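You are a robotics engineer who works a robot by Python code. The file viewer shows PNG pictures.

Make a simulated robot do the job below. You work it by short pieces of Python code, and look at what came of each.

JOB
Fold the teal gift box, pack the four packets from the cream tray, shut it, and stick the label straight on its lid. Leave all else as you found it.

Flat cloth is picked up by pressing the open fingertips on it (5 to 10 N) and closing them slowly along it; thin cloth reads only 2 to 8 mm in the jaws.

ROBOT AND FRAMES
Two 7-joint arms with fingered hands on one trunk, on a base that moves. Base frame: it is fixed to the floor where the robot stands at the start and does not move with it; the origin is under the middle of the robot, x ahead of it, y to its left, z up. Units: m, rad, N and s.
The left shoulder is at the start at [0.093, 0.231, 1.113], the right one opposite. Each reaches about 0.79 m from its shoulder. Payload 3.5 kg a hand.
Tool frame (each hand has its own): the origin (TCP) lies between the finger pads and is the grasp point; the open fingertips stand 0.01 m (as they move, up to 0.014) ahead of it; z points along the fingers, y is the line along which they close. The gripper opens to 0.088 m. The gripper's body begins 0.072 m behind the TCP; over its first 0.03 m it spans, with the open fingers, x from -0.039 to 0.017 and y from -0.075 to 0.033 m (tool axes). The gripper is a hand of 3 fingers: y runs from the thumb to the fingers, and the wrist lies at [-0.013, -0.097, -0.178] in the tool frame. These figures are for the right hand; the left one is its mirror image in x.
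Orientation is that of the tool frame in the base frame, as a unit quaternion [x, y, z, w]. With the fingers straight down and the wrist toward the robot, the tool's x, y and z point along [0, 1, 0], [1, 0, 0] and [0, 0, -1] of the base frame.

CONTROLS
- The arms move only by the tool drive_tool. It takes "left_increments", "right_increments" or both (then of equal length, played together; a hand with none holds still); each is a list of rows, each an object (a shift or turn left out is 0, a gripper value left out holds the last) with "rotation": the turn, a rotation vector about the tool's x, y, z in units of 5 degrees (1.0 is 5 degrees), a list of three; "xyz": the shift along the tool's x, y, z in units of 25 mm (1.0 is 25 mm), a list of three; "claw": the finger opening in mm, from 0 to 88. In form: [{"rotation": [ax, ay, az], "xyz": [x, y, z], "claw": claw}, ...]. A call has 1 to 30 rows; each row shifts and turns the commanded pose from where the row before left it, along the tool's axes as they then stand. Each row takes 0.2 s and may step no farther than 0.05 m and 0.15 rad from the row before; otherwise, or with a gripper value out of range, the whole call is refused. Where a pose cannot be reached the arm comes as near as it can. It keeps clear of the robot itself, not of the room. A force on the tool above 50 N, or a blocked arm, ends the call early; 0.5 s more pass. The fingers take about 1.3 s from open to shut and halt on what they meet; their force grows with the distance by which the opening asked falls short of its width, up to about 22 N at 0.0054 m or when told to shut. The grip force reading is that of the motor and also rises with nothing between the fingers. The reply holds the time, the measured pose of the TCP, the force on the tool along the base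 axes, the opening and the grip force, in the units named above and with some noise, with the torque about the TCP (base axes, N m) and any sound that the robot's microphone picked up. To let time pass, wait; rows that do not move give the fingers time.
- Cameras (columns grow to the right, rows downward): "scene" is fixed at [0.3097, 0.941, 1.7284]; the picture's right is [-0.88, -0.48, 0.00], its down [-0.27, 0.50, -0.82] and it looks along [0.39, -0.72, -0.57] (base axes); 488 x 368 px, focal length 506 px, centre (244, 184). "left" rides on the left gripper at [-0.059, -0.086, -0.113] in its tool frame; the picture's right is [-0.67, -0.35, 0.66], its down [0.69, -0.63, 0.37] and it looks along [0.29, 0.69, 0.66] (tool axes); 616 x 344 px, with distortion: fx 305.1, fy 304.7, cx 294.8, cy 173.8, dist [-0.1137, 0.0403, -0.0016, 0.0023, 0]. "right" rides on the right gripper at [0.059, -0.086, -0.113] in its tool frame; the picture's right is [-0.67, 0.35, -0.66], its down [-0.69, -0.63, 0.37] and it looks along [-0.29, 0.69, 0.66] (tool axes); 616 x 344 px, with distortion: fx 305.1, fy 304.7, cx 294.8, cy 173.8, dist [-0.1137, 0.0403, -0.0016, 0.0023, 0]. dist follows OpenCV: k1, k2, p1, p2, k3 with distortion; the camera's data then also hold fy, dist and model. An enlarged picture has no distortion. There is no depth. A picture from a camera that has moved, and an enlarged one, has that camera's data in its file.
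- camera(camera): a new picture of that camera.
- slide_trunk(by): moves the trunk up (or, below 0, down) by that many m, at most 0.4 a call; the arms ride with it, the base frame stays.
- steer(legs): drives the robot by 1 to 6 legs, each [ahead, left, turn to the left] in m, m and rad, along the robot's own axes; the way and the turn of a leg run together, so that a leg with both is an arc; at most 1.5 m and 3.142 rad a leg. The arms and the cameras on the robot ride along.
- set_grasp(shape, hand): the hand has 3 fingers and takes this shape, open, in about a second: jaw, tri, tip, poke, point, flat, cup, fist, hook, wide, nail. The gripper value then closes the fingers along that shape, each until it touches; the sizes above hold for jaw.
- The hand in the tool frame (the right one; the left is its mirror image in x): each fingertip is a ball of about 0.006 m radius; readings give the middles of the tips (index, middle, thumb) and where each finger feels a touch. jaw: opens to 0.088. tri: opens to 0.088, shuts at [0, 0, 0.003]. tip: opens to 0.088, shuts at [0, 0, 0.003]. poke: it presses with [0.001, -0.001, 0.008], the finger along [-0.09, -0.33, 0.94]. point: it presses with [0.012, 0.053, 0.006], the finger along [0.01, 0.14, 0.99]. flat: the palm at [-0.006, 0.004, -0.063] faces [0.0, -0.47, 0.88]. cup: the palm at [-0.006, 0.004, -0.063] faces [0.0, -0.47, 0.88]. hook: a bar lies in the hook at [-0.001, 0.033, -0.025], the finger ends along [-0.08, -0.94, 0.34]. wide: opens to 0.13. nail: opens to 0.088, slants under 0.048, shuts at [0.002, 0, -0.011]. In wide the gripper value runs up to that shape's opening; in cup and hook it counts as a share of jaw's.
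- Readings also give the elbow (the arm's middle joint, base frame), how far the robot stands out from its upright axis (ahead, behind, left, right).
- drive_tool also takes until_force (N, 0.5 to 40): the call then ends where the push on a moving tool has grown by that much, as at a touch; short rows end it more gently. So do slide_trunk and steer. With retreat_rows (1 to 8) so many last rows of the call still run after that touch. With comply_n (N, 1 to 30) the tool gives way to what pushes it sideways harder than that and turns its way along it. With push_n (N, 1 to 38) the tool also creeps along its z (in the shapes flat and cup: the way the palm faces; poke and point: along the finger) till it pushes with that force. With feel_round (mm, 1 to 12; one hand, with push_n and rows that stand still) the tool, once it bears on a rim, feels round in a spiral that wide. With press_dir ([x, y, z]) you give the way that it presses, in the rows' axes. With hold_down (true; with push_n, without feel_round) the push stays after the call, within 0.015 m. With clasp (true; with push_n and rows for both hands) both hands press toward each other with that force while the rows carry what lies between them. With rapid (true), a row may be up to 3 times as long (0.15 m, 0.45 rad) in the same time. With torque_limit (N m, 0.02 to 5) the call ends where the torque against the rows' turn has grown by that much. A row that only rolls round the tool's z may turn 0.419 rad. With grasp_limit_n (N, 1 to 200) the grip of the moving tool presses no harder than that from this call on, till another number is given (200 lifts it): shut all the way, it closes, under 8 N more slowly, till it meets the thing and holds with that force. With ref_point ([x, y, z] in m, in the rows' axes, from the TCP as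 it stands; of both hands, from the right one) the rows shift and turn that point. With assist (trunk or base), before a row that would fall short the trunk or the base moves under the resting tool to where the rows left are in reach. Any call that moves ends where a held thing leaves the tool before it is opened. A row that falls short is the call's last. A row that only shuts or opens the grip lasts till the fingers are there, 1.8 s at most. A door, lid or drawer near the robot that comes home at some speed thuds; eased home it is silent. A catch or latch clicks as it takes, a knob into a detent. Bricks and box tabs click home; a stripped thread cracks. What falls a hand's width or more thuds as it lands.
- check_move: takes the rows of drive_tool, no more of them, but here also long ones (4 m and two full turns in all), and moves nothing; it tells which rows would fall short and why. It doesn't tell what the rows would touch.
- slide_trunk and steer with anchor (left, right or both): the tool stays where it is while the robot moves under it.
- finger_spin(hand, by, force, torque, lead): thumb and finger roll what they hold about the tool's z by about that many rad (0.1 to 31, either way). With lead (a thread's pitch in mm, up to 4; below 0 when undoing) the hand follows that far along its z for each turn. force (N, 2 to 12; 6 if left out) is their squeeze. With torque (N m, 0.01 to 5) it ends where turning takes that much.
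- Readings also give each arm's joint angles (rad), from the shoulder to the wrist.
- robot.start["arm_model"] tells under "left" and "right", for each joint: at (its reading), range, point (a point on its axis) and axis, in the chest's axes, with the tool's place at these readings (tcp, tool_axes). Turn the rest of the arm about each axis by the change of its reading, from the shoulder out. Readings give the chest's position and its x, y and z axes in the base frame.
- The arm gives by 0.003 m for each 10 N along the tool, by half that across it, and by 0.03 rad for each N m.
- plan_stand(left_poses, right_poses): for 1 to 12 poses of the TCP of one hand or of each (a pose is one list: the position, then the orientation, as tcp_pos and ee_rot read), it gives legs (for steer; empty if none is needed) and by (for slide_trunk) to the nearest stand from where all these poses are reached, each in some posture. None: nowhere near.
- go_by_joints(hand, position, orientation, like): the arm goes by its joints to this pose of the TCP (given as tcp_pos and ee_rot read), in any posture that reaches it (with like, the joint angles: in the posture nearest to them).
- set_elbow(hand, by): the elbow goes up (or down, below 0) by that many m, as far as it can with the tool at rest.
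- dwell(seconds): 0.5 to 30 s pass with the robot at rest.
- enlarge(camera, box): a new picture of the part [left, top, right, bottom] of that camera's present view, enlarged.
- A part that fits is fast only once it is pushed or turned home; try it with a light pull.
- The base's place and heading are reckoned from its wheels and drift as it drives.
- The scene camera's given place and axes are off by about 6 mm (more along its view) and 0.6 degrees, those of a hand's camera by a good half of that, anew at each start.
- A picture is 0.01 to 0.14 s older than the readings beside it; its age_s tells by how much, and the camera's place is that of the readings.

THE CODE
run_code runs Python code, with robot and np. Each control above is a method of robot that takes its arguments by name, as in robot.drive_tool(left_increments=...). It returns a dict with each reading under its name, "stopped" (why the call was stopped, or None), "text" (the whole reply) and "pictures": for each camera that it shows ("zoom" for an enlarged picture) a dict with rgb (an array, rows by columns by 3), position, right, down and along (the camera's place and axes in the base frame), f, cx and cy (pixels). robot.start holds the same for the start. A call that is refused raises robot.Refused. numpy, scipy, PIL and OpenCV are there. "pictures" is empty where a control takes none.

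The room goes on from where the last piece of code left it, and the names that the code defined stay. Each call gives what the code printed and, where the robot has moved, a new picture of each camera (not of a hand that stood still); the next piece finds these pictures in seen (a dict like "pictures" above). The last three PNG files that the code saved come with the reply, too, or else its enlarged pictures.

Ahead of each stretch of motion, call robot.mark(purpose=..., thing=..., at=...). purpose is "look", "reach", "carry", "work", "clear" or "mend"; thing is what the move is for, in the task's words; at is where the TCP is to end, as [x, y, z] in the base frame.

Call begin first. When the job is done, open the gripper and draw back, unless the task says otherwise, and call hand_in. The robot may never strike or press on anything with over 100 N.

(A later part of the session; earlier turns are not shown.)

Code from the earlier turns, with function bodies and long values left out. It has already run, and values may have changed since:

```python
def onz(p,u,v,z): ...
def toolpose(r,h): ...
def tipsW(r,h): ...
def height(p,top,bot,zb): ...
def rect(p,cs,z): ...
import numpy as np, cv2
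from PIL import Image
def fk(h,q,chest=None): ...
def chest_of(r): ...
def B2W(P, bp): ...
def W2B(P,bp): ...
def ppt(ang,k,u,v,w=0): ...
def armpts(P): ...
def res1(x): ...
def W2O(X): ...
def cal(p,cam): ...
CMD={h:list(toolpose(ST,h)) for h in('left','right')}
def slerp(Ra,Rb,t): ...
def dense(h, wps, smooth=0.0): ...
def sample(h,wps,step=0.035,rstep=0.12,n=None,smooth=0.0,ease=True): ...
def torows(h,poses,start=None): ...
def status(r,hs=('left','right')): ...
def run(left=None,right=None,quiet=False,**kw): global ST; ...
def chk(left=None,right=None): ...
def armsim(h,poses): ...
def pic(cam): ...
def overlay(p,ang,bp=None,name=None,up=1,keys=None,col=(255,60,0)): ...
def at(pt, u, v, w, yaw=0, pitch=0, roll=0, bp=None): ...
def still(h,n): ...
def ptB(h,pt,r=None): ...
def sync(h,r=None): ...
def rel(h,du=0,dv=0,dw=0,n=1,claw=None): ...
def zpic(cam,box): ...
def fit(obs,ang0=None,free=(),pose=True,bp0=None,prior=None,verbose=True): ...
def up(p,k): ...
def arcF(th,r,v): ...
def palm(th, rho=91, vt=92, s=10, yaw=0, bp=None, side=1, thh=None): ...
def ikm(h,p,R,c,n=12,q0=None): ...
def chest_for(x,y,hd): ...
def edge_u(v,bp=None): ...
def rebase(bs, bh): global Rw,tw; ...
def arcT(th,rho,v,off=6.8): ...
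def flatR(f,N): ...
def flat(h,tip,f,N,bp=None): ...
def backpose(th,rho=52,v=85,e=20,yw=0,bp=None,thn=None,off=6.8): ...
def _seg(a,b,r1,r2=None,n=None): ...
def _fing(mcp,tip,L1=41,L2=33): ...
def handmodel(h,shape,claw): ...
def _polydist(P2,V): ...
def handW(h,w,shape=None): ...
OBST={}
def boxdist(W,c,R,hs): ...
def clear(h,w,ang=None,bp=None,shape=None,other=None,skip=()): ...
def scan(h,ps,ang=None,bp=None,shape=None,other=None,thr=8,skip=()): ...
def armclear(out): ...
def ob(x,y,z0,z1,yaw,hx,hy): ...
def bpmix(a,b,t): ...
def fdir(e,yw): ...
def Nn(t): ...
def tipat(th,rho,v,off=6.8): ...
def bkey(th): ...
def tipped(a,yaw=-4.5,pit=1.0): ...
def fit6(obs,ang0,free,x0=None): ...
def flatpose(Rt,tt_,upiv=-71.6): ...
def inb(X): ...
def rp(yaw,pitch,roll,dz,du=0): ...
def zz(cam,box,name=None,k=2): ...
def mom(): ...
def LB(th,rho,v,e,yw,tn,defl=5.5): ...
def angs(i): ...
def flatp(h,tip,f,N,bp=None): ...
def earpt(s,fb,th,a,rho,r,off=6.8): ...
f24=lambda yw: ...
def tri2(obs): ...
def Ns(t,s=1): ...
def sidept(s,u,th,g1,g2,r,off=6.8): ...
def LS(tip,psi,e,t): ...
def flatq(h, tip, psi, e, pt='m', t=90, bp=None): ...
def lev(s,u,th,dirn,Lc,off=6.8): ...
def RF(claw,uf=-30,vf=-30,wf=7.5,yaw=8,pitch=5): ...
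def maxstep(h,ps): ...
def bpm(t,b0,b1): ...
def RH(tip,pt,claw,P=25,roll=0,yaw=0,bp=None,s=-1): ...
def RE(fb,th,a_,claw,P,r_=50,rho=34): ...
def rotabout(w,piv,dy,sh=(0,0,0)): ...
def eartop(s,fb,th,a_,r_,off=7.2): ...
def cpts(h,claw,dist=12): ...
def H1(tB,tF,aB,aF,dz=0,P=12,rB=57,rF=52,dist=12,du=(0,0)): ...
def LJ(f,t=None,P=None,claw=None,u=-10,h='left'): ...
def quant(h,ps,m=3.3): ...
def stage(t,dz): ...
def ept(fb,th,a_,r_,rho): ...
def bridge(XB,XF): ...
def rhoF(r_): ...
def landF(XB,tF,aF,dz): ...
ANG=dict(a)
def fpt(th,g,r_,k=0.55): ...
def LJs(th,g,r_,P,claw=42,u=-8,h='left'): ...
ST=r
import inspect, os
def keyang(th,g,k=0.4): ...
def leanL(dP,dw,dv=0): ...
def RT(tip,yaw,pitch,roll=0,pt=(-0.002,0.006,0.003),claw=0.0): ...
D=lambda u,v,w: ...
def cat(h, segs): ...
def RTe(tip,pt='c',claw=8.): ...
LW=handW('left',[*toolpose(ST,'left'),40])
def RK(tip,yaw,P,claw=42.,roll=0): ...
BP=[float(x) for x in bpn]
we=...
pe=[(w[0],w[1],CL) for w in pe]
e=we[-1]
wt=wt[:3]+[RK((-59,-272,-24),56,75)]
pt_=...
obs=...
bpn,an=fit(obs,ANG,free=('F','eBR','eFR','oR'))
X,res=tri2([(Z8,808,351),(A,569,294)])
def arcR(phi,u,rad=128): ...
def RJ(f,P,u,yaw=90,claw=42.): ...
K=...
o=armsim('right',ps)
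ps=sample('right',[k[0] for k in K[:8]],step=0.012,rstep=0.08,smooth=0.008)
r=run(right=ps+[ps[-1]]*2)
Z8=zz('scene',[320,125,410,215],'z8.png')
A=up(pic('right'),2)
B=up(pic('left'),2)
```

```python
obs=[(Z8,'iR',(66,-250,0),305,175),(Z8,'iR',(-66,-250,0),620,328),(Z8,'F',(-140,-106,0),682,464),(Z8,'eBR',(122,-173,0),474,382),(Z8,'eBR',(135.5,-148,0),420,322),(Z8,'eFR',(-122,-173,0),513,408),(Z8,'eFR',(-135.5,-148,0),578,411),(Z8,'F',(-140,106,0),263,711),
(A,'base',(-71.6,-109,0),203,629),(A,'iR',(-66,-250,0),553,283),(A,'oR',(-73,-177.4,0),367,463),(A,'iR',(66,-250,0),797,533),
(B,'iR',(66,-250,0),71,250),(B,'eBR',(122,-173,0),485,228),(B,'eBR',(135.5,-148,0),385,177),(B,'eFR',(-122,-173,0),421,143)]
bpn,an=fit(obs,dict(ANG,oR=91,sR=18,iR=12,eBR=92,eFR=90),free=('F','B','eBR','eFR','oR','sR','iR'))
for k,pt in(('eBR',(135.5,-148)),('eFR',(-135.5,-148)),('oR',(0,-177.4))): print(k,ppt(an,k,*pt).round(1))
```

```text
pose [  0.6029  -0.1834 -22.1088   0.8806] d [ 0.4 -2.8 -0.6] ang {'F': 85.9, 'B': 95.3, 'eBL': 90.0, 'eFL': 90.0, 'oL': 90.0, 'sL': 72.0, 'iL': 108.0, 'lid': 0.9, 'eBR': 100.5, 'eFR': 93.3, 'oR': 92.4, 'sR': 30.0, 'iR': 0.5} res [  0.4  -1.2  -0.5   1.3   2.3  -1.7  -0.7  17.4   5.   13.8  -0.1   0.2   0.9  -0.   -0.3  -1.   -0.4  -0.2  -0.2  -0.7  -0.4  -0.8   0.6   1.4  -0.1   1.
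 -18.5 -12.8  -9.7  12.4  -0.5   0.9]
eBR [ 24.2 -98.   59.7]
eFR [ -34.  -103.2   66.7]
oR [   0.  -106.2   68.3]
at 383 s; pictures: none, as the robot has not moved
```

```python
obs=[o for o in obs if not(o[0] is B and o[1]=='eBR')]+[(B,'eBR',(122,-173,0),385,177),(B,'eBR',(135.5,-148,0),325,212),(B,'eBR',(78,-173,0),485,228)]
bpn,an=fit(obs,dict(ANG,oR=91,sR=18,iR=12,eBR=92,eFR=90),free=('F','B','eBR','eFR','oR','sR','iR'))
for k,pt in(('eBR',(135.5,-148)),('eFR',(-135.5,-148)),('oR',(0,-177.4))): print(k,ppt(an,k,*pt).round(1))
```

```text
pose [  0.6028  -0.181  -21.5613   0.8806] d [ 0.4 -0.4 -0.1] ang {'F': 86.1, 'B': 84.6, 'eBL': 90.0, 'eFL': 90.0, 'oL': 90.0, 'sL': 72.0, 'iL': 108.0, 'lid': 0.9, 'eBR': 89.5, 'eFR': 90.9, 'oR': 90.5, 'sR': 31.1, 'iR': 1.4} res [ 0.3 -1.   0.2  1.1  1.1 -1.4  1.2 -0.3  0.7  0.6  0.1 -0.   0.6 -0.   0.   0.4  0.3 -1.2 -0.3 -0.9 -0.4 -0.4  0.3  0.9 -0.2  1.  -0.6  1.   0.7  0.6 -1.4
  2.1  0.2  0.2]
eBR [  35.5 -106.    67.6]
eFR [ -33.7 -105.1   66.6]
oR [   0.  -108.4   68.4]
at 383 s; pictures: none, as the robot has not moved
```

```python
BP=[float(x) for x in bpn];ANG.update({k:float(v) for k,v in an.items()})
K2=[RJ(fpt(91,55,43,0.95),34,-37),RJ(fpt(91,74,38,0.95),30,-36),RJ((65,73),22,-36),RJ((63,54.5),10,-36),RJ((62.5,43),1,-36),RJ((63,33),-8,-36)]
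for w,(g1_,g2_) in zip(K2,[(52,3),(71,3),(88,5),(92,25),(90,38),(88,49)]):
    H=handW('right',w);print(W2B(H['index'][0][-1],BP).round(),W2B(H['thumb'][0][-1],BP).round(),end=' ')
    scan('right',[w],dict(ANG,oR=90.5,sR=g1_,iR=g2_),thr=5,other=LW)
ps=sample('right',K2,step=0.007,rstep=0.06,smooth=0.005);print(len(ps))
o=armsim('right',ps);armclear(o);scan('right',ps,None,other=LW,thr=30,skip=('counter',))
robot.mark(purpose='work',thing='right inner wall of the teal gift box',at=ps[-1][0].tolist())
r=run(right=ps+[ps[-1]]*2,until_force=16)
Z8=zz('scene',[320,125,410,215],'z8.png');A=up(pic('right'),2);Image.fromarray(A['rgb']).save('a.png');B=up(pic('left'),2);Image.fromarray(B['rgb']).save('b.png')
```

```text
[-44. -71. 102.] [ -39. -116.   72.] right near: middle-iR -1@0, index-iR -1@0, thumb-oR 2@0, thumb-sR 2@0
[-43. -66.  87.] [ -38. -114.   60.] right near: thumb-oR -1@0, middle-iR -1@0, index-iR -0@0, thumb-eFR 2@0, thumb-sR 2@0
[-43. -65.  73.] [ -38. -116.   53.] right near: middle-iR -1@0, index-iR -0@0, thumb-oR 0@0, thumb-eFR 4@0
[-43. -63.  54.] [ -38. -117.   46.] right near: middle-iR -1@0, index-iR -1@0, thumb-oR 1@0, thumb-eFR 5@0
[-43. -63.  43.] [ -38. -117.   43.] right near: middle-iR -3@0, index-iR -2@0, thumb-oR 2@0, thumb-sR 4@0
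[-43. -63.  33.] [ -38. -117.   41.] right near: middle-iR -3@0, index-iR -2@0, thumb-sR -1@0, thumb-oR -1@0, thumb-eFR 3@0
17
right max err 0.000 end q [ 2.   1.  -2.3  1.6 -0.6  0.7  1.7] elbow [ 0.3  -0.39  1.28] dryer 0.190
  arm clearance {}
right near: middle-other.index 25@16
  > left_mean force: [0.47, -1.33, 18.51]
  > left_still pressing with: 18
  > left_touch: [[-0.0079, 0.0266, 0.0105], [0.0071, 0.0266, 0.0105], [-0.0034, -0.0302, 0.0101]]
  > right_mean force: [0.09, 1.1, 1.45]
  > right_touch: [-, [-0.0087, 0.026, 0.0101], -]
  > right joints allow a turn about the tool's z of: [0.349, -5.411]
R t387.9 tcp [-37.4 -88.5  38.6] dcmd [ 0.6  0.9 -0.7] drot [-0.2 -0.2 -0. ] F [-0.3  1.2  1.9] w 0.0429 g 0.2 elb [ 0.31 -0.37  1.3 ] q [ 2.1  0.9 -2.4  1.7 -0.4  0.6  1.5]
   tips [[-43.0, -61.9, 31.7], [-28.4, -61.3, 30.9], [-37.3, -115.9, 40.0]]
at 388 s; pictures: scene, right, z8.png, a.png, b.png
```

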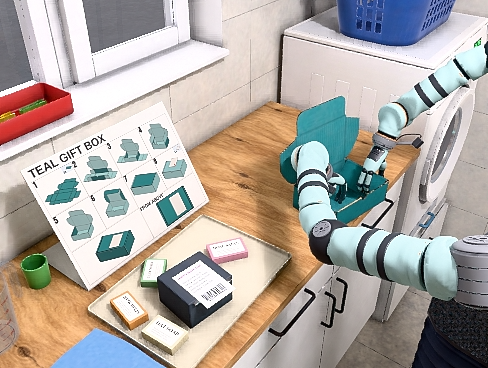

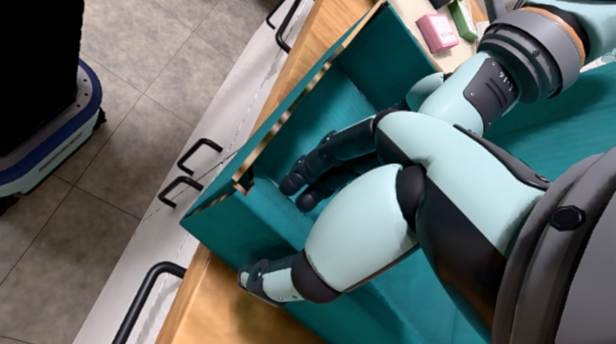

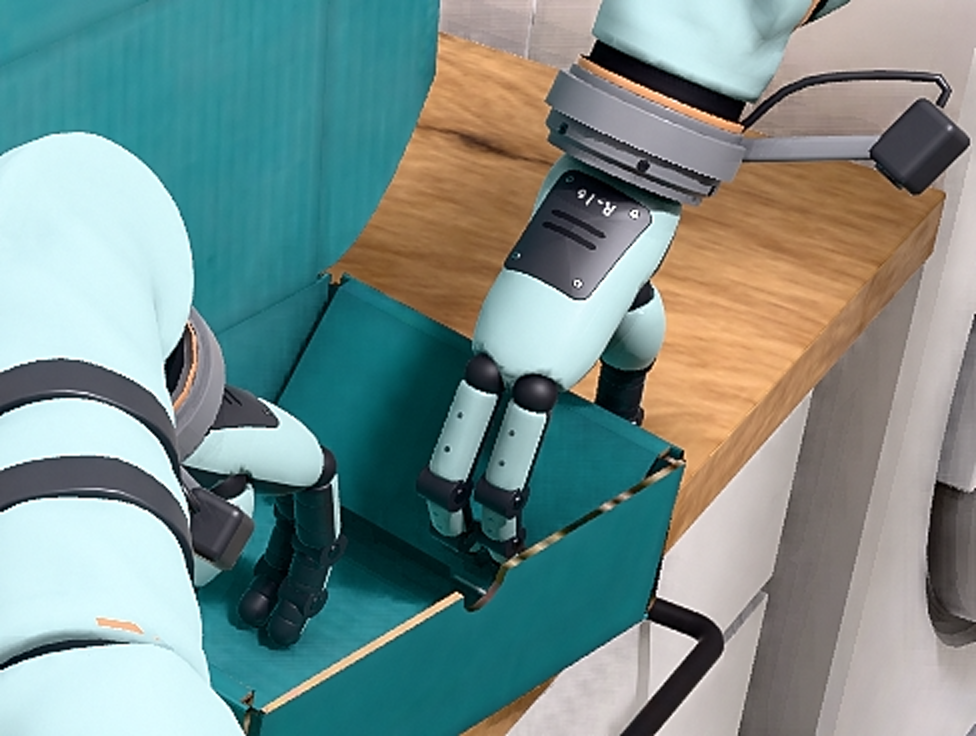

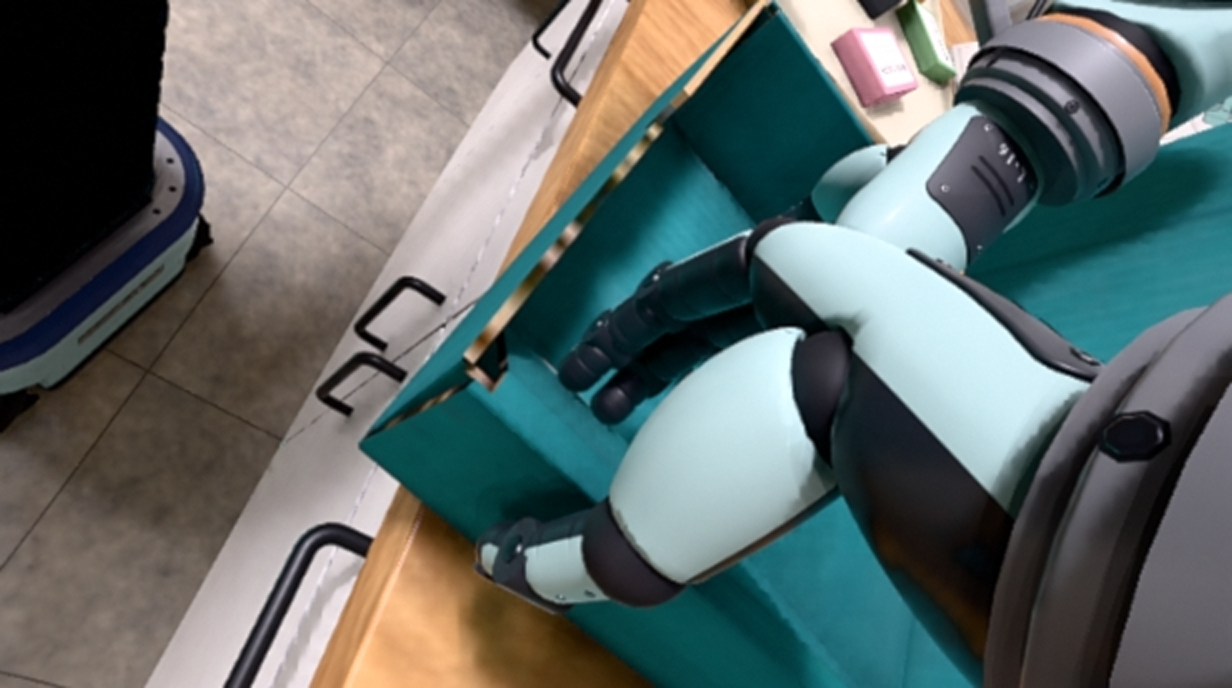

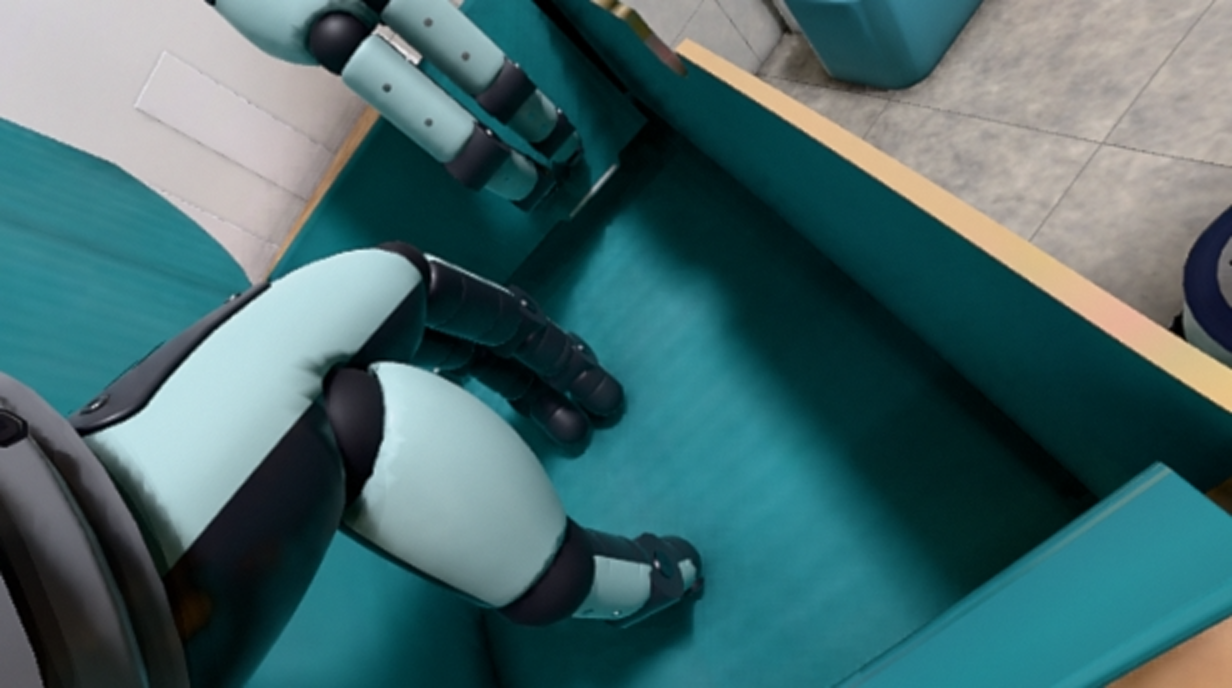

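```python
ps=[]
N=7
for i in range(1,N+1):
    t=i/N;cl=42-(42-8.4)*t;P=-8+6*t
    fv=115.8+1.0*(1-t)-(cl+12.4)*np.cos(np.radians(P));fw=33-8*t
    ps.append(RJ((fv,fw),P,-36,90,cl))
ps.append((ps[-1][0],ps[-1][1],0.0));ps+= [ps[-1]]*1
robot.mark(purpose='work',thing='right inner wall of the teal gift box',at=ps[-1][0].tolist())
r=run(right=ps,grasp_limit_n=7)
ps=rel('right',dv=-1.0,dw=-4,n=4,claw=0.0);ps+=[ps[-1]]*2
r=run(right=ps,grasp_limit_n=22)
Z8=zz('scene',[320,125,410,215],'z8.png');A=up(pic('right'),2);Image.fromarray(A['rgb']).save('a.png');B=zz('left',[180,0,380,130],'b.png')
```

```text
> left_mean force: [-0.08, -1.9, 17.87]
  > left_still pressing with: 18
  > left_touch: [[-0.008, 0.0269, 0.009], -, [-0.003, -0.0286, 0.0105]]
  > right_mean force: [2.73, 5.98, 0.78]
  > right_touch: [[0.0048, 0.0171, 0.0053], [-0.0093, 0.0167, 0.0052], [0.0006, -0.0069, 0.0005]]
  > right joints allow a turn about the tool's z of: [0.698, -6.283]
R t390.6 tcp [ -37.8 -103.2   29.1] dcmd [0.2 1.9 1.2] drot [ 0.1 -0.3  0.2] F [-0.4  7.4  1.4] w 0.0261 g 6.8 elb [ 0.29 -0.41  1.27] q [ 2.   1.  -2.3  1.7 -0.4  0.7  1.5]
   tips [[-43.0, -81.9, 25.3], [-28.4, -82.5, 25.3], [-38.7, -115.2, 28.3]]
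  > left_mean force: [-0.02, -2.32, 18.22]
  > left_still pressing with: 18
  > left_touch: [[-0.0075, 0.0261, 0.0104], -, [-0.0029, -0.0307, 0.0104]]
  > right_mean force: [1.3, 1.7, 6.95]
  > right_touch: [[0.0048, 0.0078, 0.0017], [-0.0087, 0.0079, 0.0007], [0.0, -0.0018, -0.0004]]
  > right joints allow a turn about the tool's z of: [0.698, -6.283]
R t392.3 tcp [ -37.4 -108.1   26.5] dcmd [ 0.6 -2.   2.6] drot [ 0.1 -0.3  0.2] F [-0.2 -0.1  4.1] w 0.0182 g 22.7 elb [ 0.29 -0.41  1.27] q [ 1.9  1.  -2.3  1.6 -0.4  0.7  1.5]
   tips [[-41.5, -98.2, 23.7], [-28.6, -96.4, 25.4], [-36.9, -113.2, 27.1]]
at 392 s; pictures: scene, right, z8.png, a.png, b.png
```

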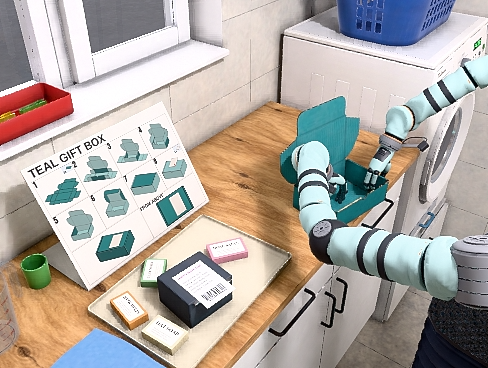

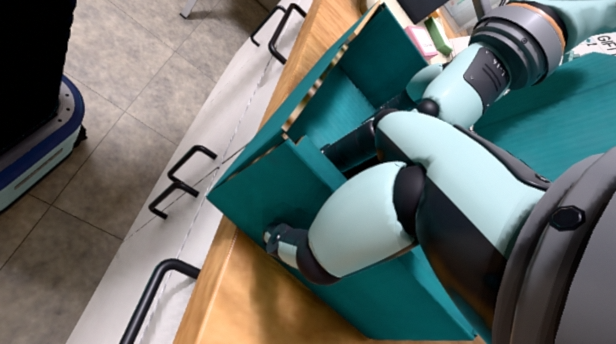

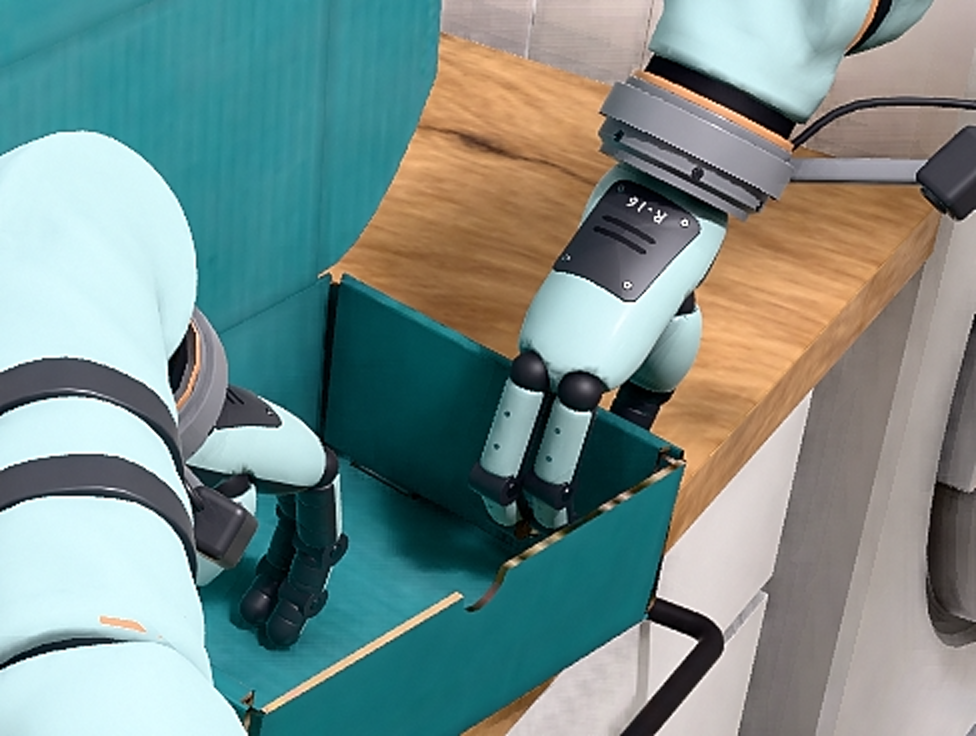

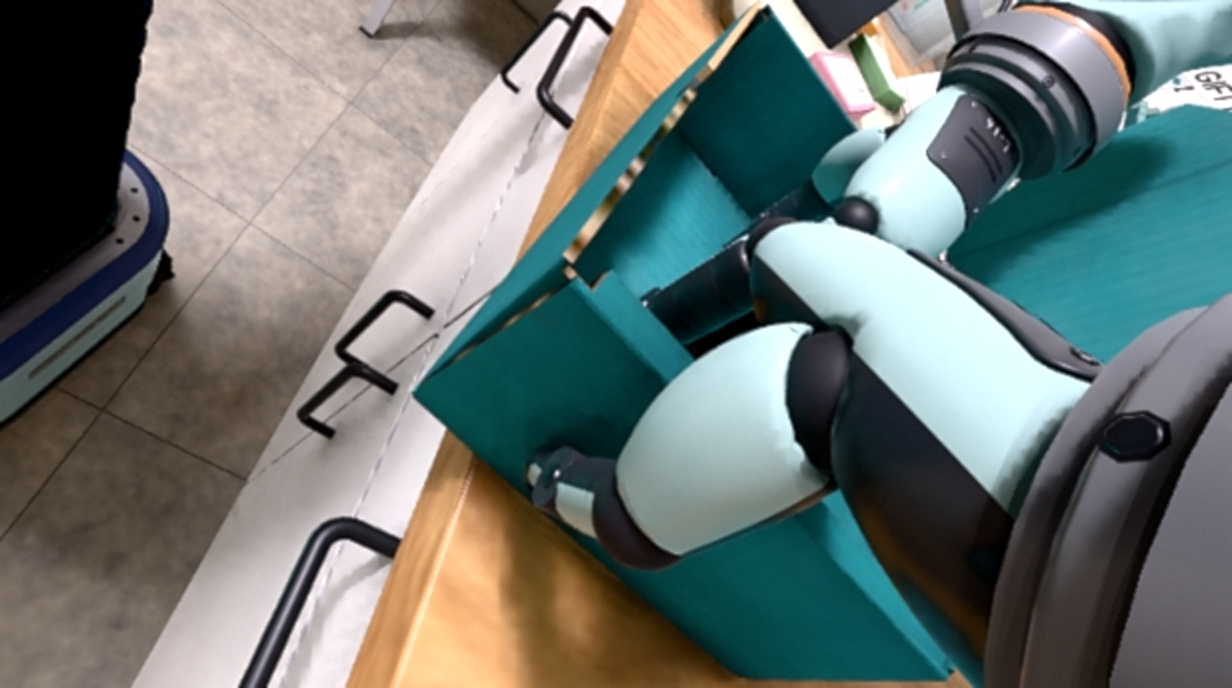

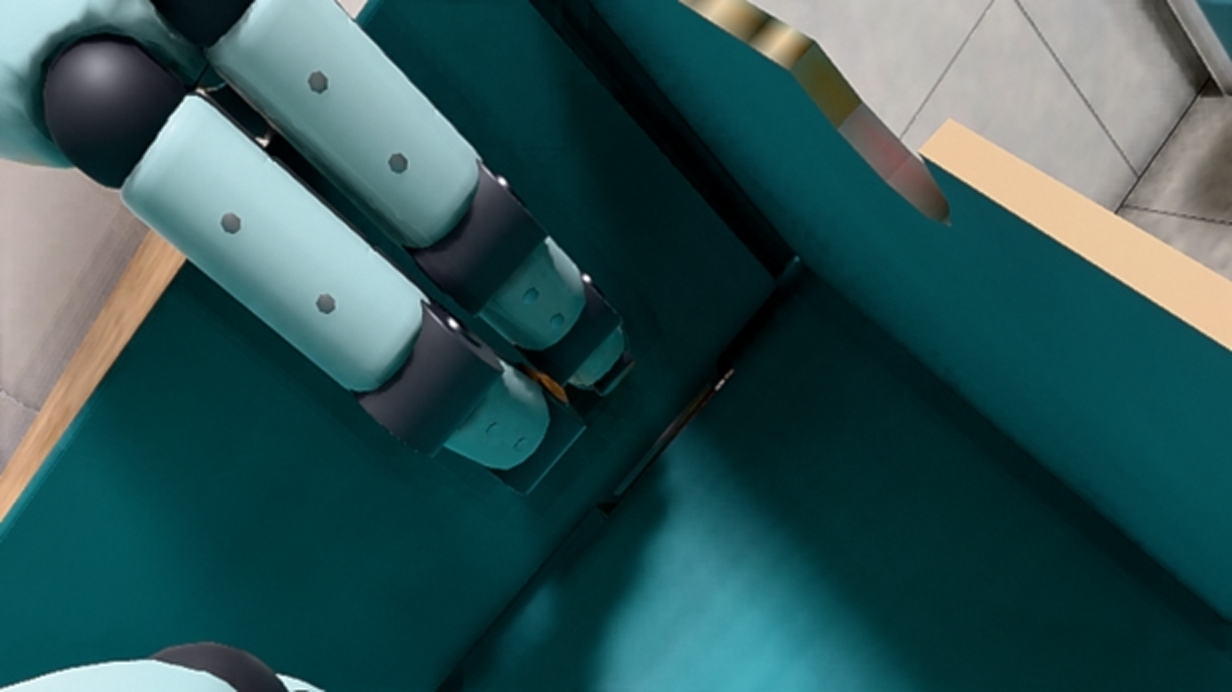

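```python
Zr=zz('scene',[372,170,392,188],'z7.png')
X,res=tri2([(A,609,271),(Z8,659,454)]);print('ridge',W2B(X,BP).round(1),res)
obs=[(Z8,'F',(-140,-106,0),683,463),(Z8,'F',(-140,106,0),263,711),(Z8,'B',(140.2,-97.2,0),319,273),(A,'base',(-71.6,-109,0),413,395),(A,'F',(-140,-106,0),567,262),(A,'base',(71.6,-109,0),742,679),(A,'F',(-140,106,0),764,3)]
bpn,an=fit(obs,ANG,free=('F','B'))
ANG.update(oR=90,sR=70,iR=110,eBR=90,eFR=90)
sync('left');RW=handW('right',[*toolpose(ST,'right'),4])
p,R=CMD['left']
wl=[(p+D(3,-8,50),R,40.),LJ((-50,96),P=7,claw=40,u=16),LJ((-102.5,92),P=10,claw=40,u=18),LJ((-102.5,82),P=10,claw=40,u=18)]
pl=sample('left',wl,step=0.024,smooth=0.02);print(len(pl))
scan('left',pl,ANG,thr=25,other=RW,skip=('counter','base'));armclear(armsim('left',pl));chk(left=pl)
```

```text
ridge [ -68.1 -101.4   69.2] [-0.8 -0.3 -0.6 -0.6]
pose [  0.6051  -0.1834 -21.8829   0.8806] d [ 2.2 -2.4 -0.3] ang {'F': 84.6, 'B': 86.7, 'eBL': 90.0, 'eFL': 90.0, 'oL': 90.0, 'sL': 72.0, 'iL': 108.0, 'lid': 0.9, 'eBR': 89.5, 'eFR': 90.9, 'oR': 90.5, 'sR': 31.1, 'iR': 1.4} res [ 0.9 -1.5 -0.7 -0.8 -1.1  2.3  1.   0.8 -0.7 -0.5 -1.9  0.1 -0.2 -0. ]
8
left near: middle-iR 4@7, middle-sR 4@7, index-iR 4@7, index-sR 4@7, middle-oR 8@7, index-oR 8@7, middle-eBR 10@7, wrist-tuck 13@7, index-eBR 15@7, index-other.palm 17@7, wrist-lid 19@7, flange-lid 19@7, flange-tuck 21@6, index-other.middle 24@5
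left max err 0.000 end q [ 1.5  0.  -0.7  0.6  1.9 -1.4 -0.6] elbow [0.48 0.09 1.1 ] dryer 0.502
  arm clearance {}
8 rows; every row is in reach
left fingertips at the last pose, as now bent (base frame): [[0.58, -0.279, 0.953], [0.593, -0.285, 0.953], [0.604, -0.233, 0.944]]
at 392 s; pictures: scene, z7.png
```

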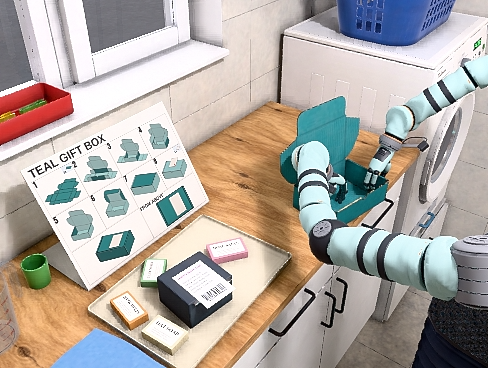

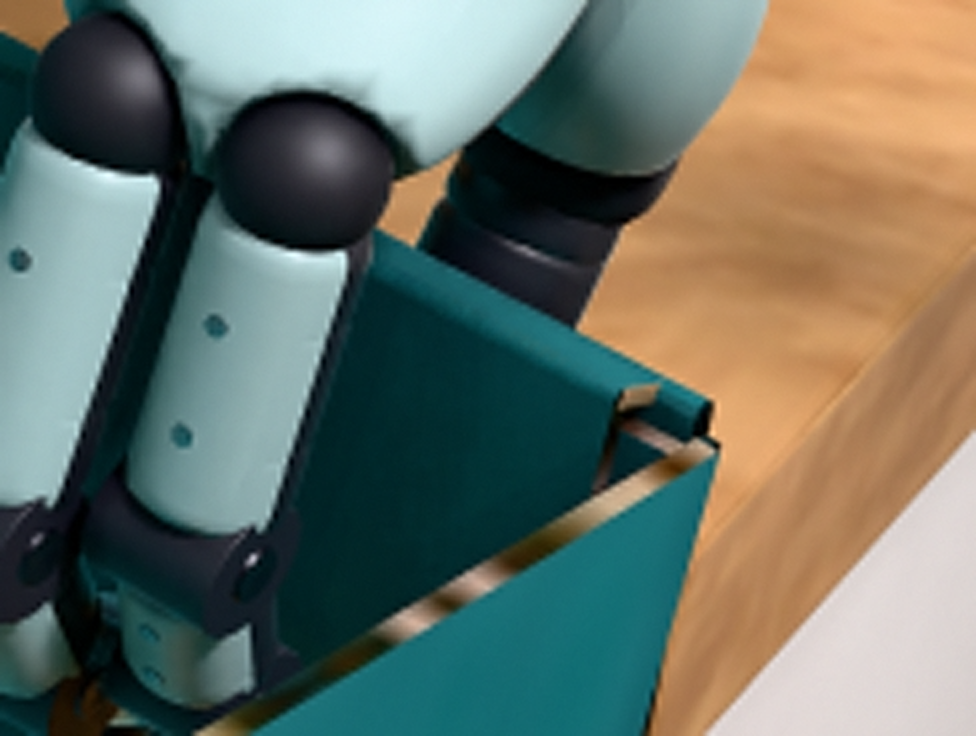

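```python
p,R=CMD['left']
wl=[(p+D(3,-8,50),R,40.),LJ((-50,96),P=7,claw=40,u=13),LJ((-102.5,92),P=10,claw=40,u=15),LJ((-102.5,81),P=10,claw=40,u=15)]
pl=sample('left',wl,step=0.02,smooth=0.02)
robot.mark(purpose='reach',thing='top of the right side wall',at=pl[-1][0].tolist())
r=run(left=pl)
tp=W2B(tipsW(r,'left'),BP);dv=-103.0-tp[:2,1].mean();print('dv',dv)
p,R=CMD['left']
ps=[(p+D(0,dv*min(1,i),-2.5*i),R,40.) for i in range(1,10)]
robot.mark(purpose='work',thing='top of the right side wall, tabs into slots',at=(p+D(0,0,-6)).tolist())
r=run(left=ps,until_force=27)
status(r,('right',))
Z8=zz('scene',[320,125,410,215],'z8.png');A=up(pic('right'),2);Image.fromarray(A['rgb']).save('a.png');B=up(pic('left'),2);Image.fromarray(B['rgb']).save('b.png')
```

```text
> left_touch: [[-0.0078, 0.0281, 0.0087], [0.0066, 0.0273, 0.0086], -]
  > right_touch: [[0.0047, 0.0082, 0.0015], [-0.0092, 0.0085, 0.0018], [-0.0002, -0.0015, -0.0019]]
  > left joints allow a turn about the tool's z of: [0.175, -1.92]
L t394.9 tcp [ 15.  -73.2  75.6] dcmd [ 0.   3.3 -3.4] drot [-0.3  0.4  0. ] F [0.9 1.2 9.3] w 0.0417 g 0.1 elb [0.49 0.1  1.09] q [ 1.4  0.1 -0.7  0.7  2.  -1.4 -0.6]
   tips [[9.7, -100.6, 77.7], [24.4, -99.5, 77.5], [14.3, -46.7, 67.7]]
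dv -2.9876713803056703
STOPPED: stopped in row 9 (left hand): the force on the tool changed by as much as was asked; the commanded pose now lies on the row's line, as far along as the tool got
  > left_touch: [[-0.0046, 0.024, 0.0103], [0.0076, 0.0192, 0.0069], -]
  > right_touch: [[0.0057, 0.0094, 0.0023], [-0.0095, 0.0077, 0.0027], [0.0005, -0.0007, -0.0009]]
  > left joints allow a turn about the tool's z of: [0.175, -1.92]
  > heard: click, click
  > stopped in row 9 (left hand): the force on the tool changed by as much as was asked; the commanded pose now lies on the row's line, as far along as the tool got
L t397.6 tcp [ 15.8 -82.5  72.2] dcmd [ 0.8 -3.  15.7] drot [-3.8  1.6  0.2] F [-1.4 -0.3 16.2] w 0.0351 g 0.1 elb [0.49 0.1  1.09] q [ 1.4  0.1 -0.7  0.7  2.  -1.4 -0.6]
   tips [[11.3, -105.2, 74.1], [25.1, -100.2, 75.9], [15.0, -56.5, 62.6]]
STOPPED: stopped in row 9 (left hand): the force on the tool changed by as much as was asked; the commanded pose now lies on the row's line, as far along as the tool got
  > left_touch: [[-0.0046, 0.024, 0.0103], [0.0076, 0.0192, 0.0069], -]
  > right_touch: [[0.0057, 0.0094, 0.0023], [-0.0095, 0.0077, 0.0027], [0.0005, -0.0007, -0.0009]]
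  > left joints allow a turn about the tool's z of: [0.175, -1.92]
  > heard: click, click
  > stopped in row 9 (left hand): the force on the tool changed by as much as was asked; the commanded pose now lies on the row's line, as far along as the tool got
R t397.6 tcp [ -35.7 -107.2   24.8] dcmd [ 2.3 -1.1  0.9] drot [ 0.1 -0.2  0.4] F [0.7 2.5 1.7] w 0.0123 g 22.2 elb [ 0.29 -0.41  1.27] q [ 1.9  1.  -2.3  1.6 -0.4  0.7  1.5]
   tips [[-41.3, -95.5, 21.5], [-26.5, -95.3, 21.6], [-36.6, -111.0, 25.9]]
at 398 s; pictures: scene, right, left, z8.png, a.png, b.png
```

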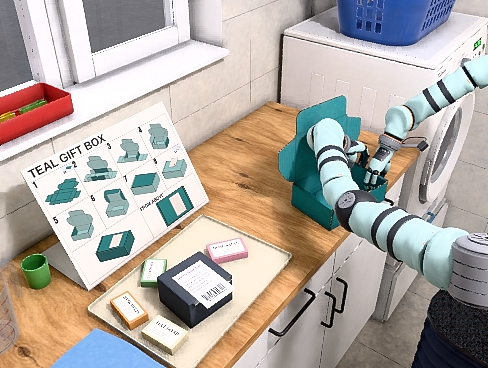

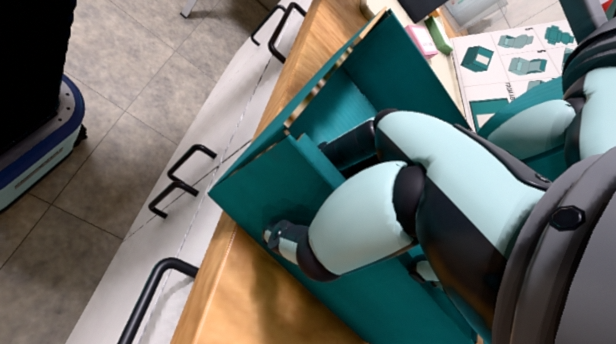

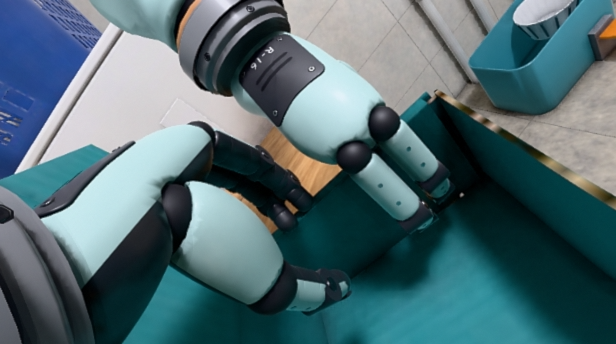

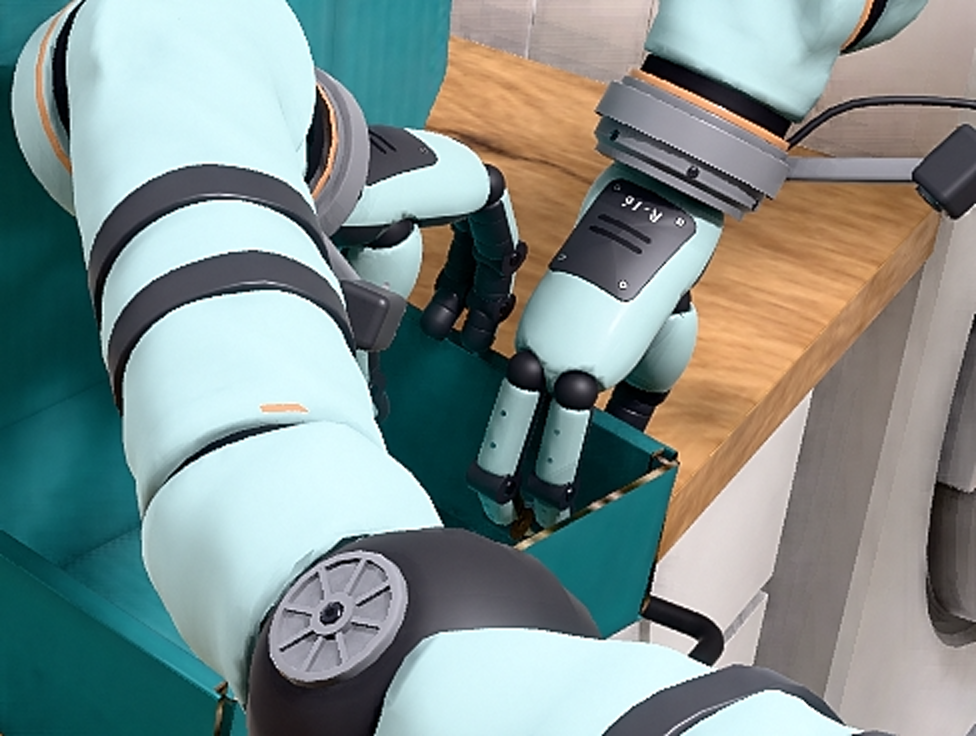

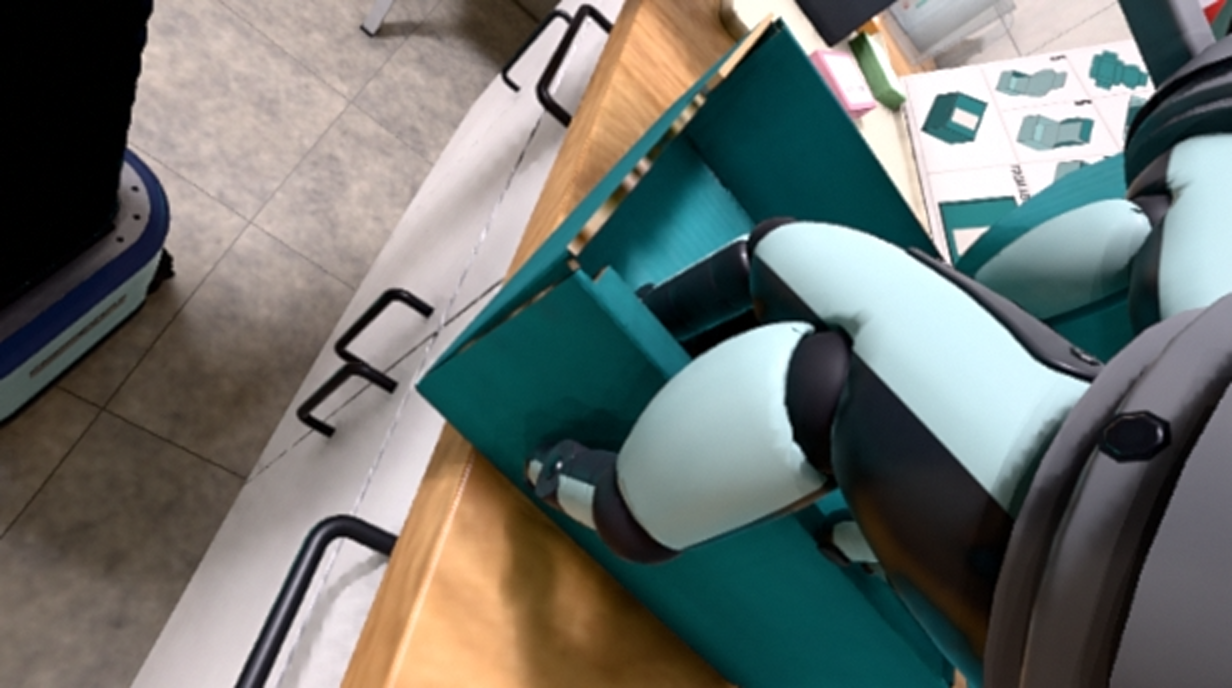

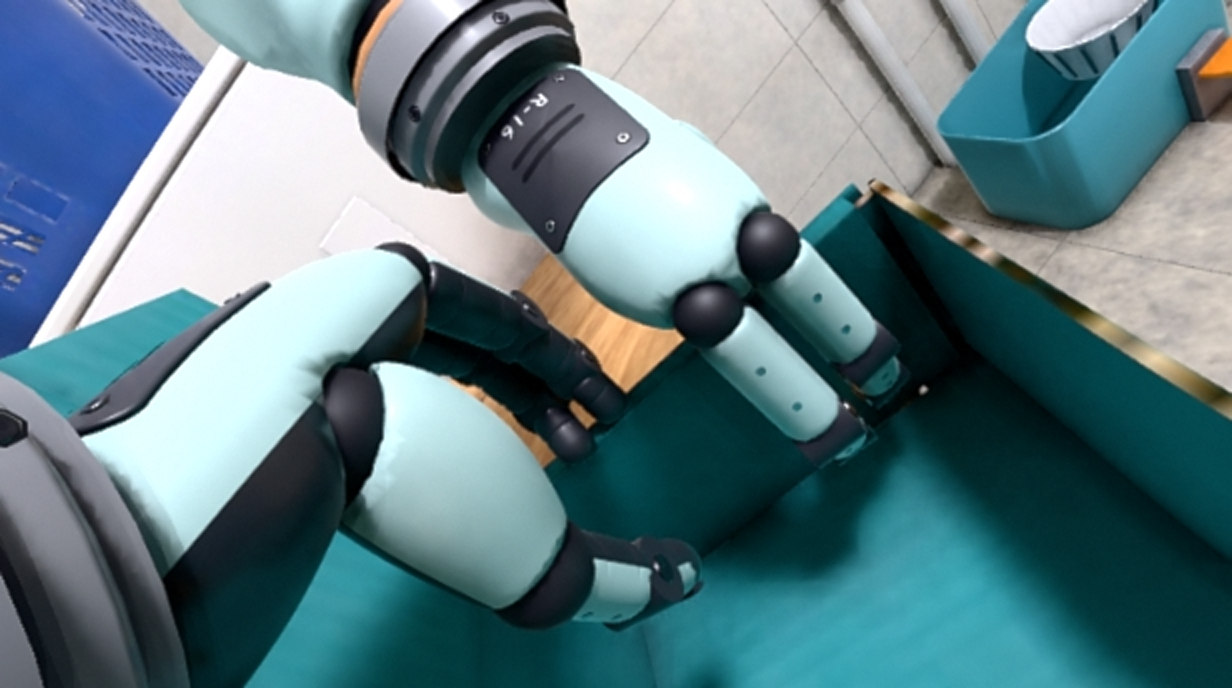

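View card.png

```text
The path card.png is not an absolute path, it should start with `/`. Maybe you meant /card.png?
```

```python
ANG.update(sR=76,iR=104)
Zt=zz('scene',[85,210,295,368],'a.png');Zc=zz('scene',[15,95,215,295],'b.png')
print(os.path.abspath('card.png'),os.path.exists('card.png'))
for k,(c,R,hs) in OBST.items(): print(k,c.round(3),round(np.degrees(np.arctan2(R[1,0],R[0,0])),1),hs.round(3))
print(ST['text'][-420:])
```

```text
/workdir/runs/start0/card.png True
counter [0.897 0.229 0.86 ] -8.8 [0.3  0.9  0.02]
tray [0.808 0.257 0.888] -7.0 [0.145 0.205 0.008]
disp [0.76  0.309 0.92 ] -18.0 [0.055 0.059 0.039]
label [0.733 0.318 0.958] -18.0 [0.059 0.039 0.003]
pink [0.774 0.148 0.891] 46.0 [0.045 0.028 0.011]
oat [0.762 0.423 0.892] -5.0 [0.041 0.026 0.012]
orange [0.867 0.407 0.893] -22.0 [0.043 0.022 0.013]
green [0.886 0.291 0.892] -62.0 [0.037 0.025 0.012]
dryer [ 0.71  -0.969  0.575] -9.5 [0.31  0.3   0.575]
card [1.015 0.182 1.02 ] -9.7 [0.004 0.21  0.15 ]
up): [-0.235, 0.219]
robot x, y, heading: [0.1049, 0.0548, -0.297]
stands out: [0.635, 0.262, 0.31, 0.467]
chest position: [0.1163, 0.0475, 1.159]
chest axes: [[0.9481, -0.2904, -0.1297], [0.293, 0.9561, 0.0004], [0.1239, -0.0384, 0.9916]]
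heard: click, click
stopped in row 9 (left hand): the force on the tool changed by as much as was asked; the commanded pose now lies on the row's line, as far along as the tool got
at 398 s; pictures: a.png, b.png
```

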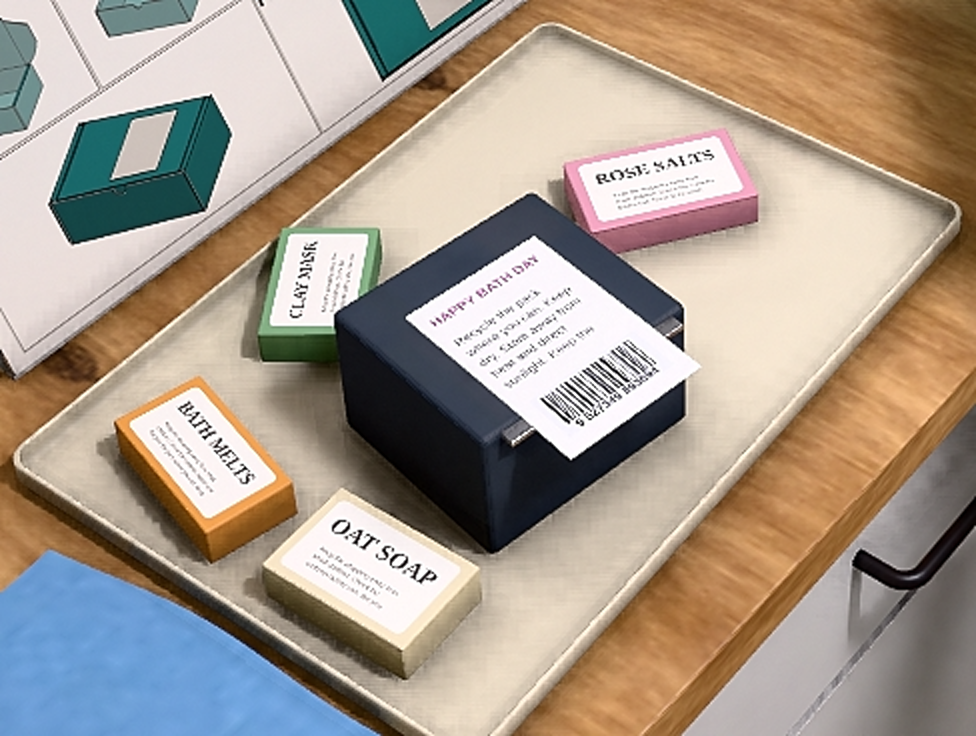

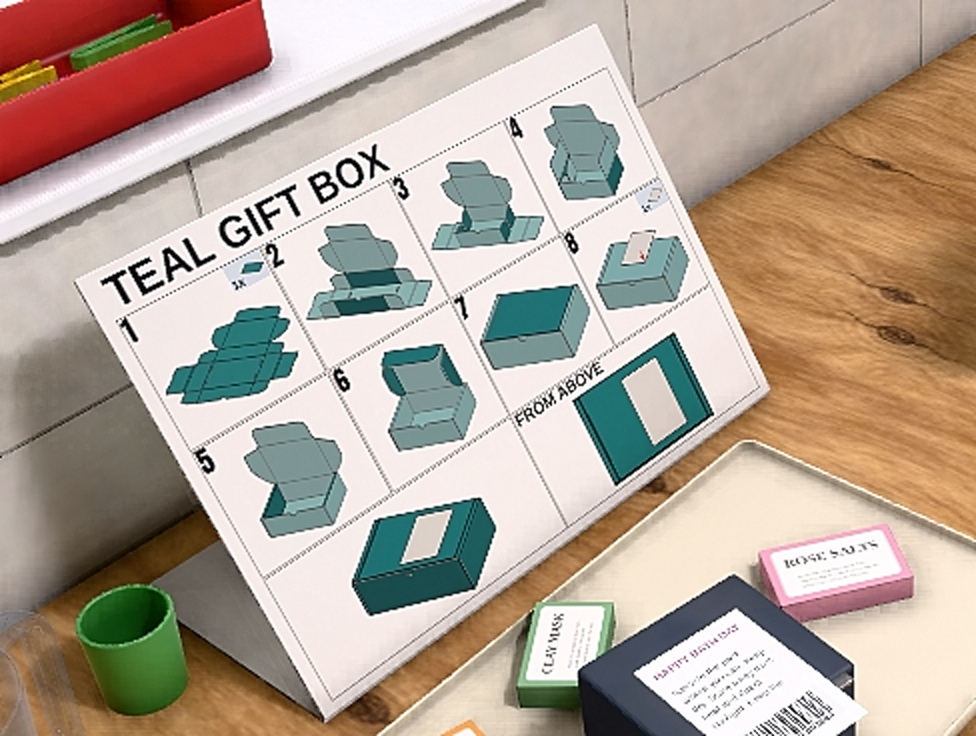

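View /workdir/runs/start0/card.png

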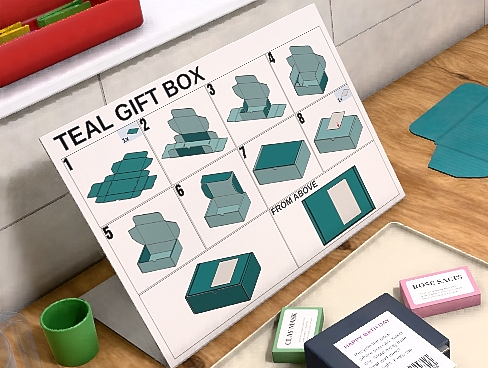

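```python
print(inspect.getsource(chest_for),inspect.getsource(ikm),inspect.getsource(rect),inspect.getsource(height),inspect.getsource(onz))
P=fk('left',np.array(ST['left_joint angles']),chest_of(ST))[2];print(P.round(3),np.linalg.norm(P[3]-P[1])+np.linalg.norm(P[5]-P[3]))
Zp=zz('scene',[195,232,257,272],'a.png');Zg=zz('scene',[100,252,180,335],'b.png');Zo=zz('scene',[132,305,197,362],'c.png')
```

```text
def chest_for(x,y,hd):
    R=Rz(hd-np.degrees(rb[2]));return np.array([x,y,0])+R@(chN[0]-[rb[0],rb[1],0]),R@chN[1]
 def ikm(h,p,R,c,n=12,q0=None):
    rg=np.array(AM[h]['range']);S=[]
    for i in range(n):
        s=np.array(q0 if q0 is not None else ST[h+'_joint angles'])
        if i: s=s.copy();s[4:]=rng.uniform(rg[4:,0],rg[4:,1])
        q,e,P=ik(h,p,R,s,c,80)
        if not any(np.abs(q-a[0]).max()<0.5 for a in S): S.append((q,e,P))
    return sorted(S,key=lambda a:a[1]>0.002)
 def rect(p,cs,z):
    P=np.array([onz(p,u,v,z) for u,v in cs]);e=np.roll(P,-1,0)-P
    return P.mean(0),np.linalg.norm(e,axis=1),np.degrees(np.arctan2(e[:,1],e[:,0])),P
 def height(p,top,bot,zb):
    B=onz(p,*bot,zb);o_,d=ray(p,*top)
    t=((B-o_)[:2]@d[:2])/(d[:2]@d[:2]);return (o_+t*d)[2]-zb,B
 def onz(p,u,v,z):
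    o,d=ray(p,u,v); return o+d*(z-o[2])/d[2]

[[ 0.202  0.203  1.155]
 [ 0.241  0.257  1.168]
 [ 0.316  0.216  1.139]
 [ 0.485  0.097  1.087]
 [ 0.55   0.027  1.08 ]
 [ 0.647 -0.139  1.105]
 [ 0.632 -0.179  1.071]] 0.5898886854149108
at 398 s; pictures: a.png, b.png, c.png
```

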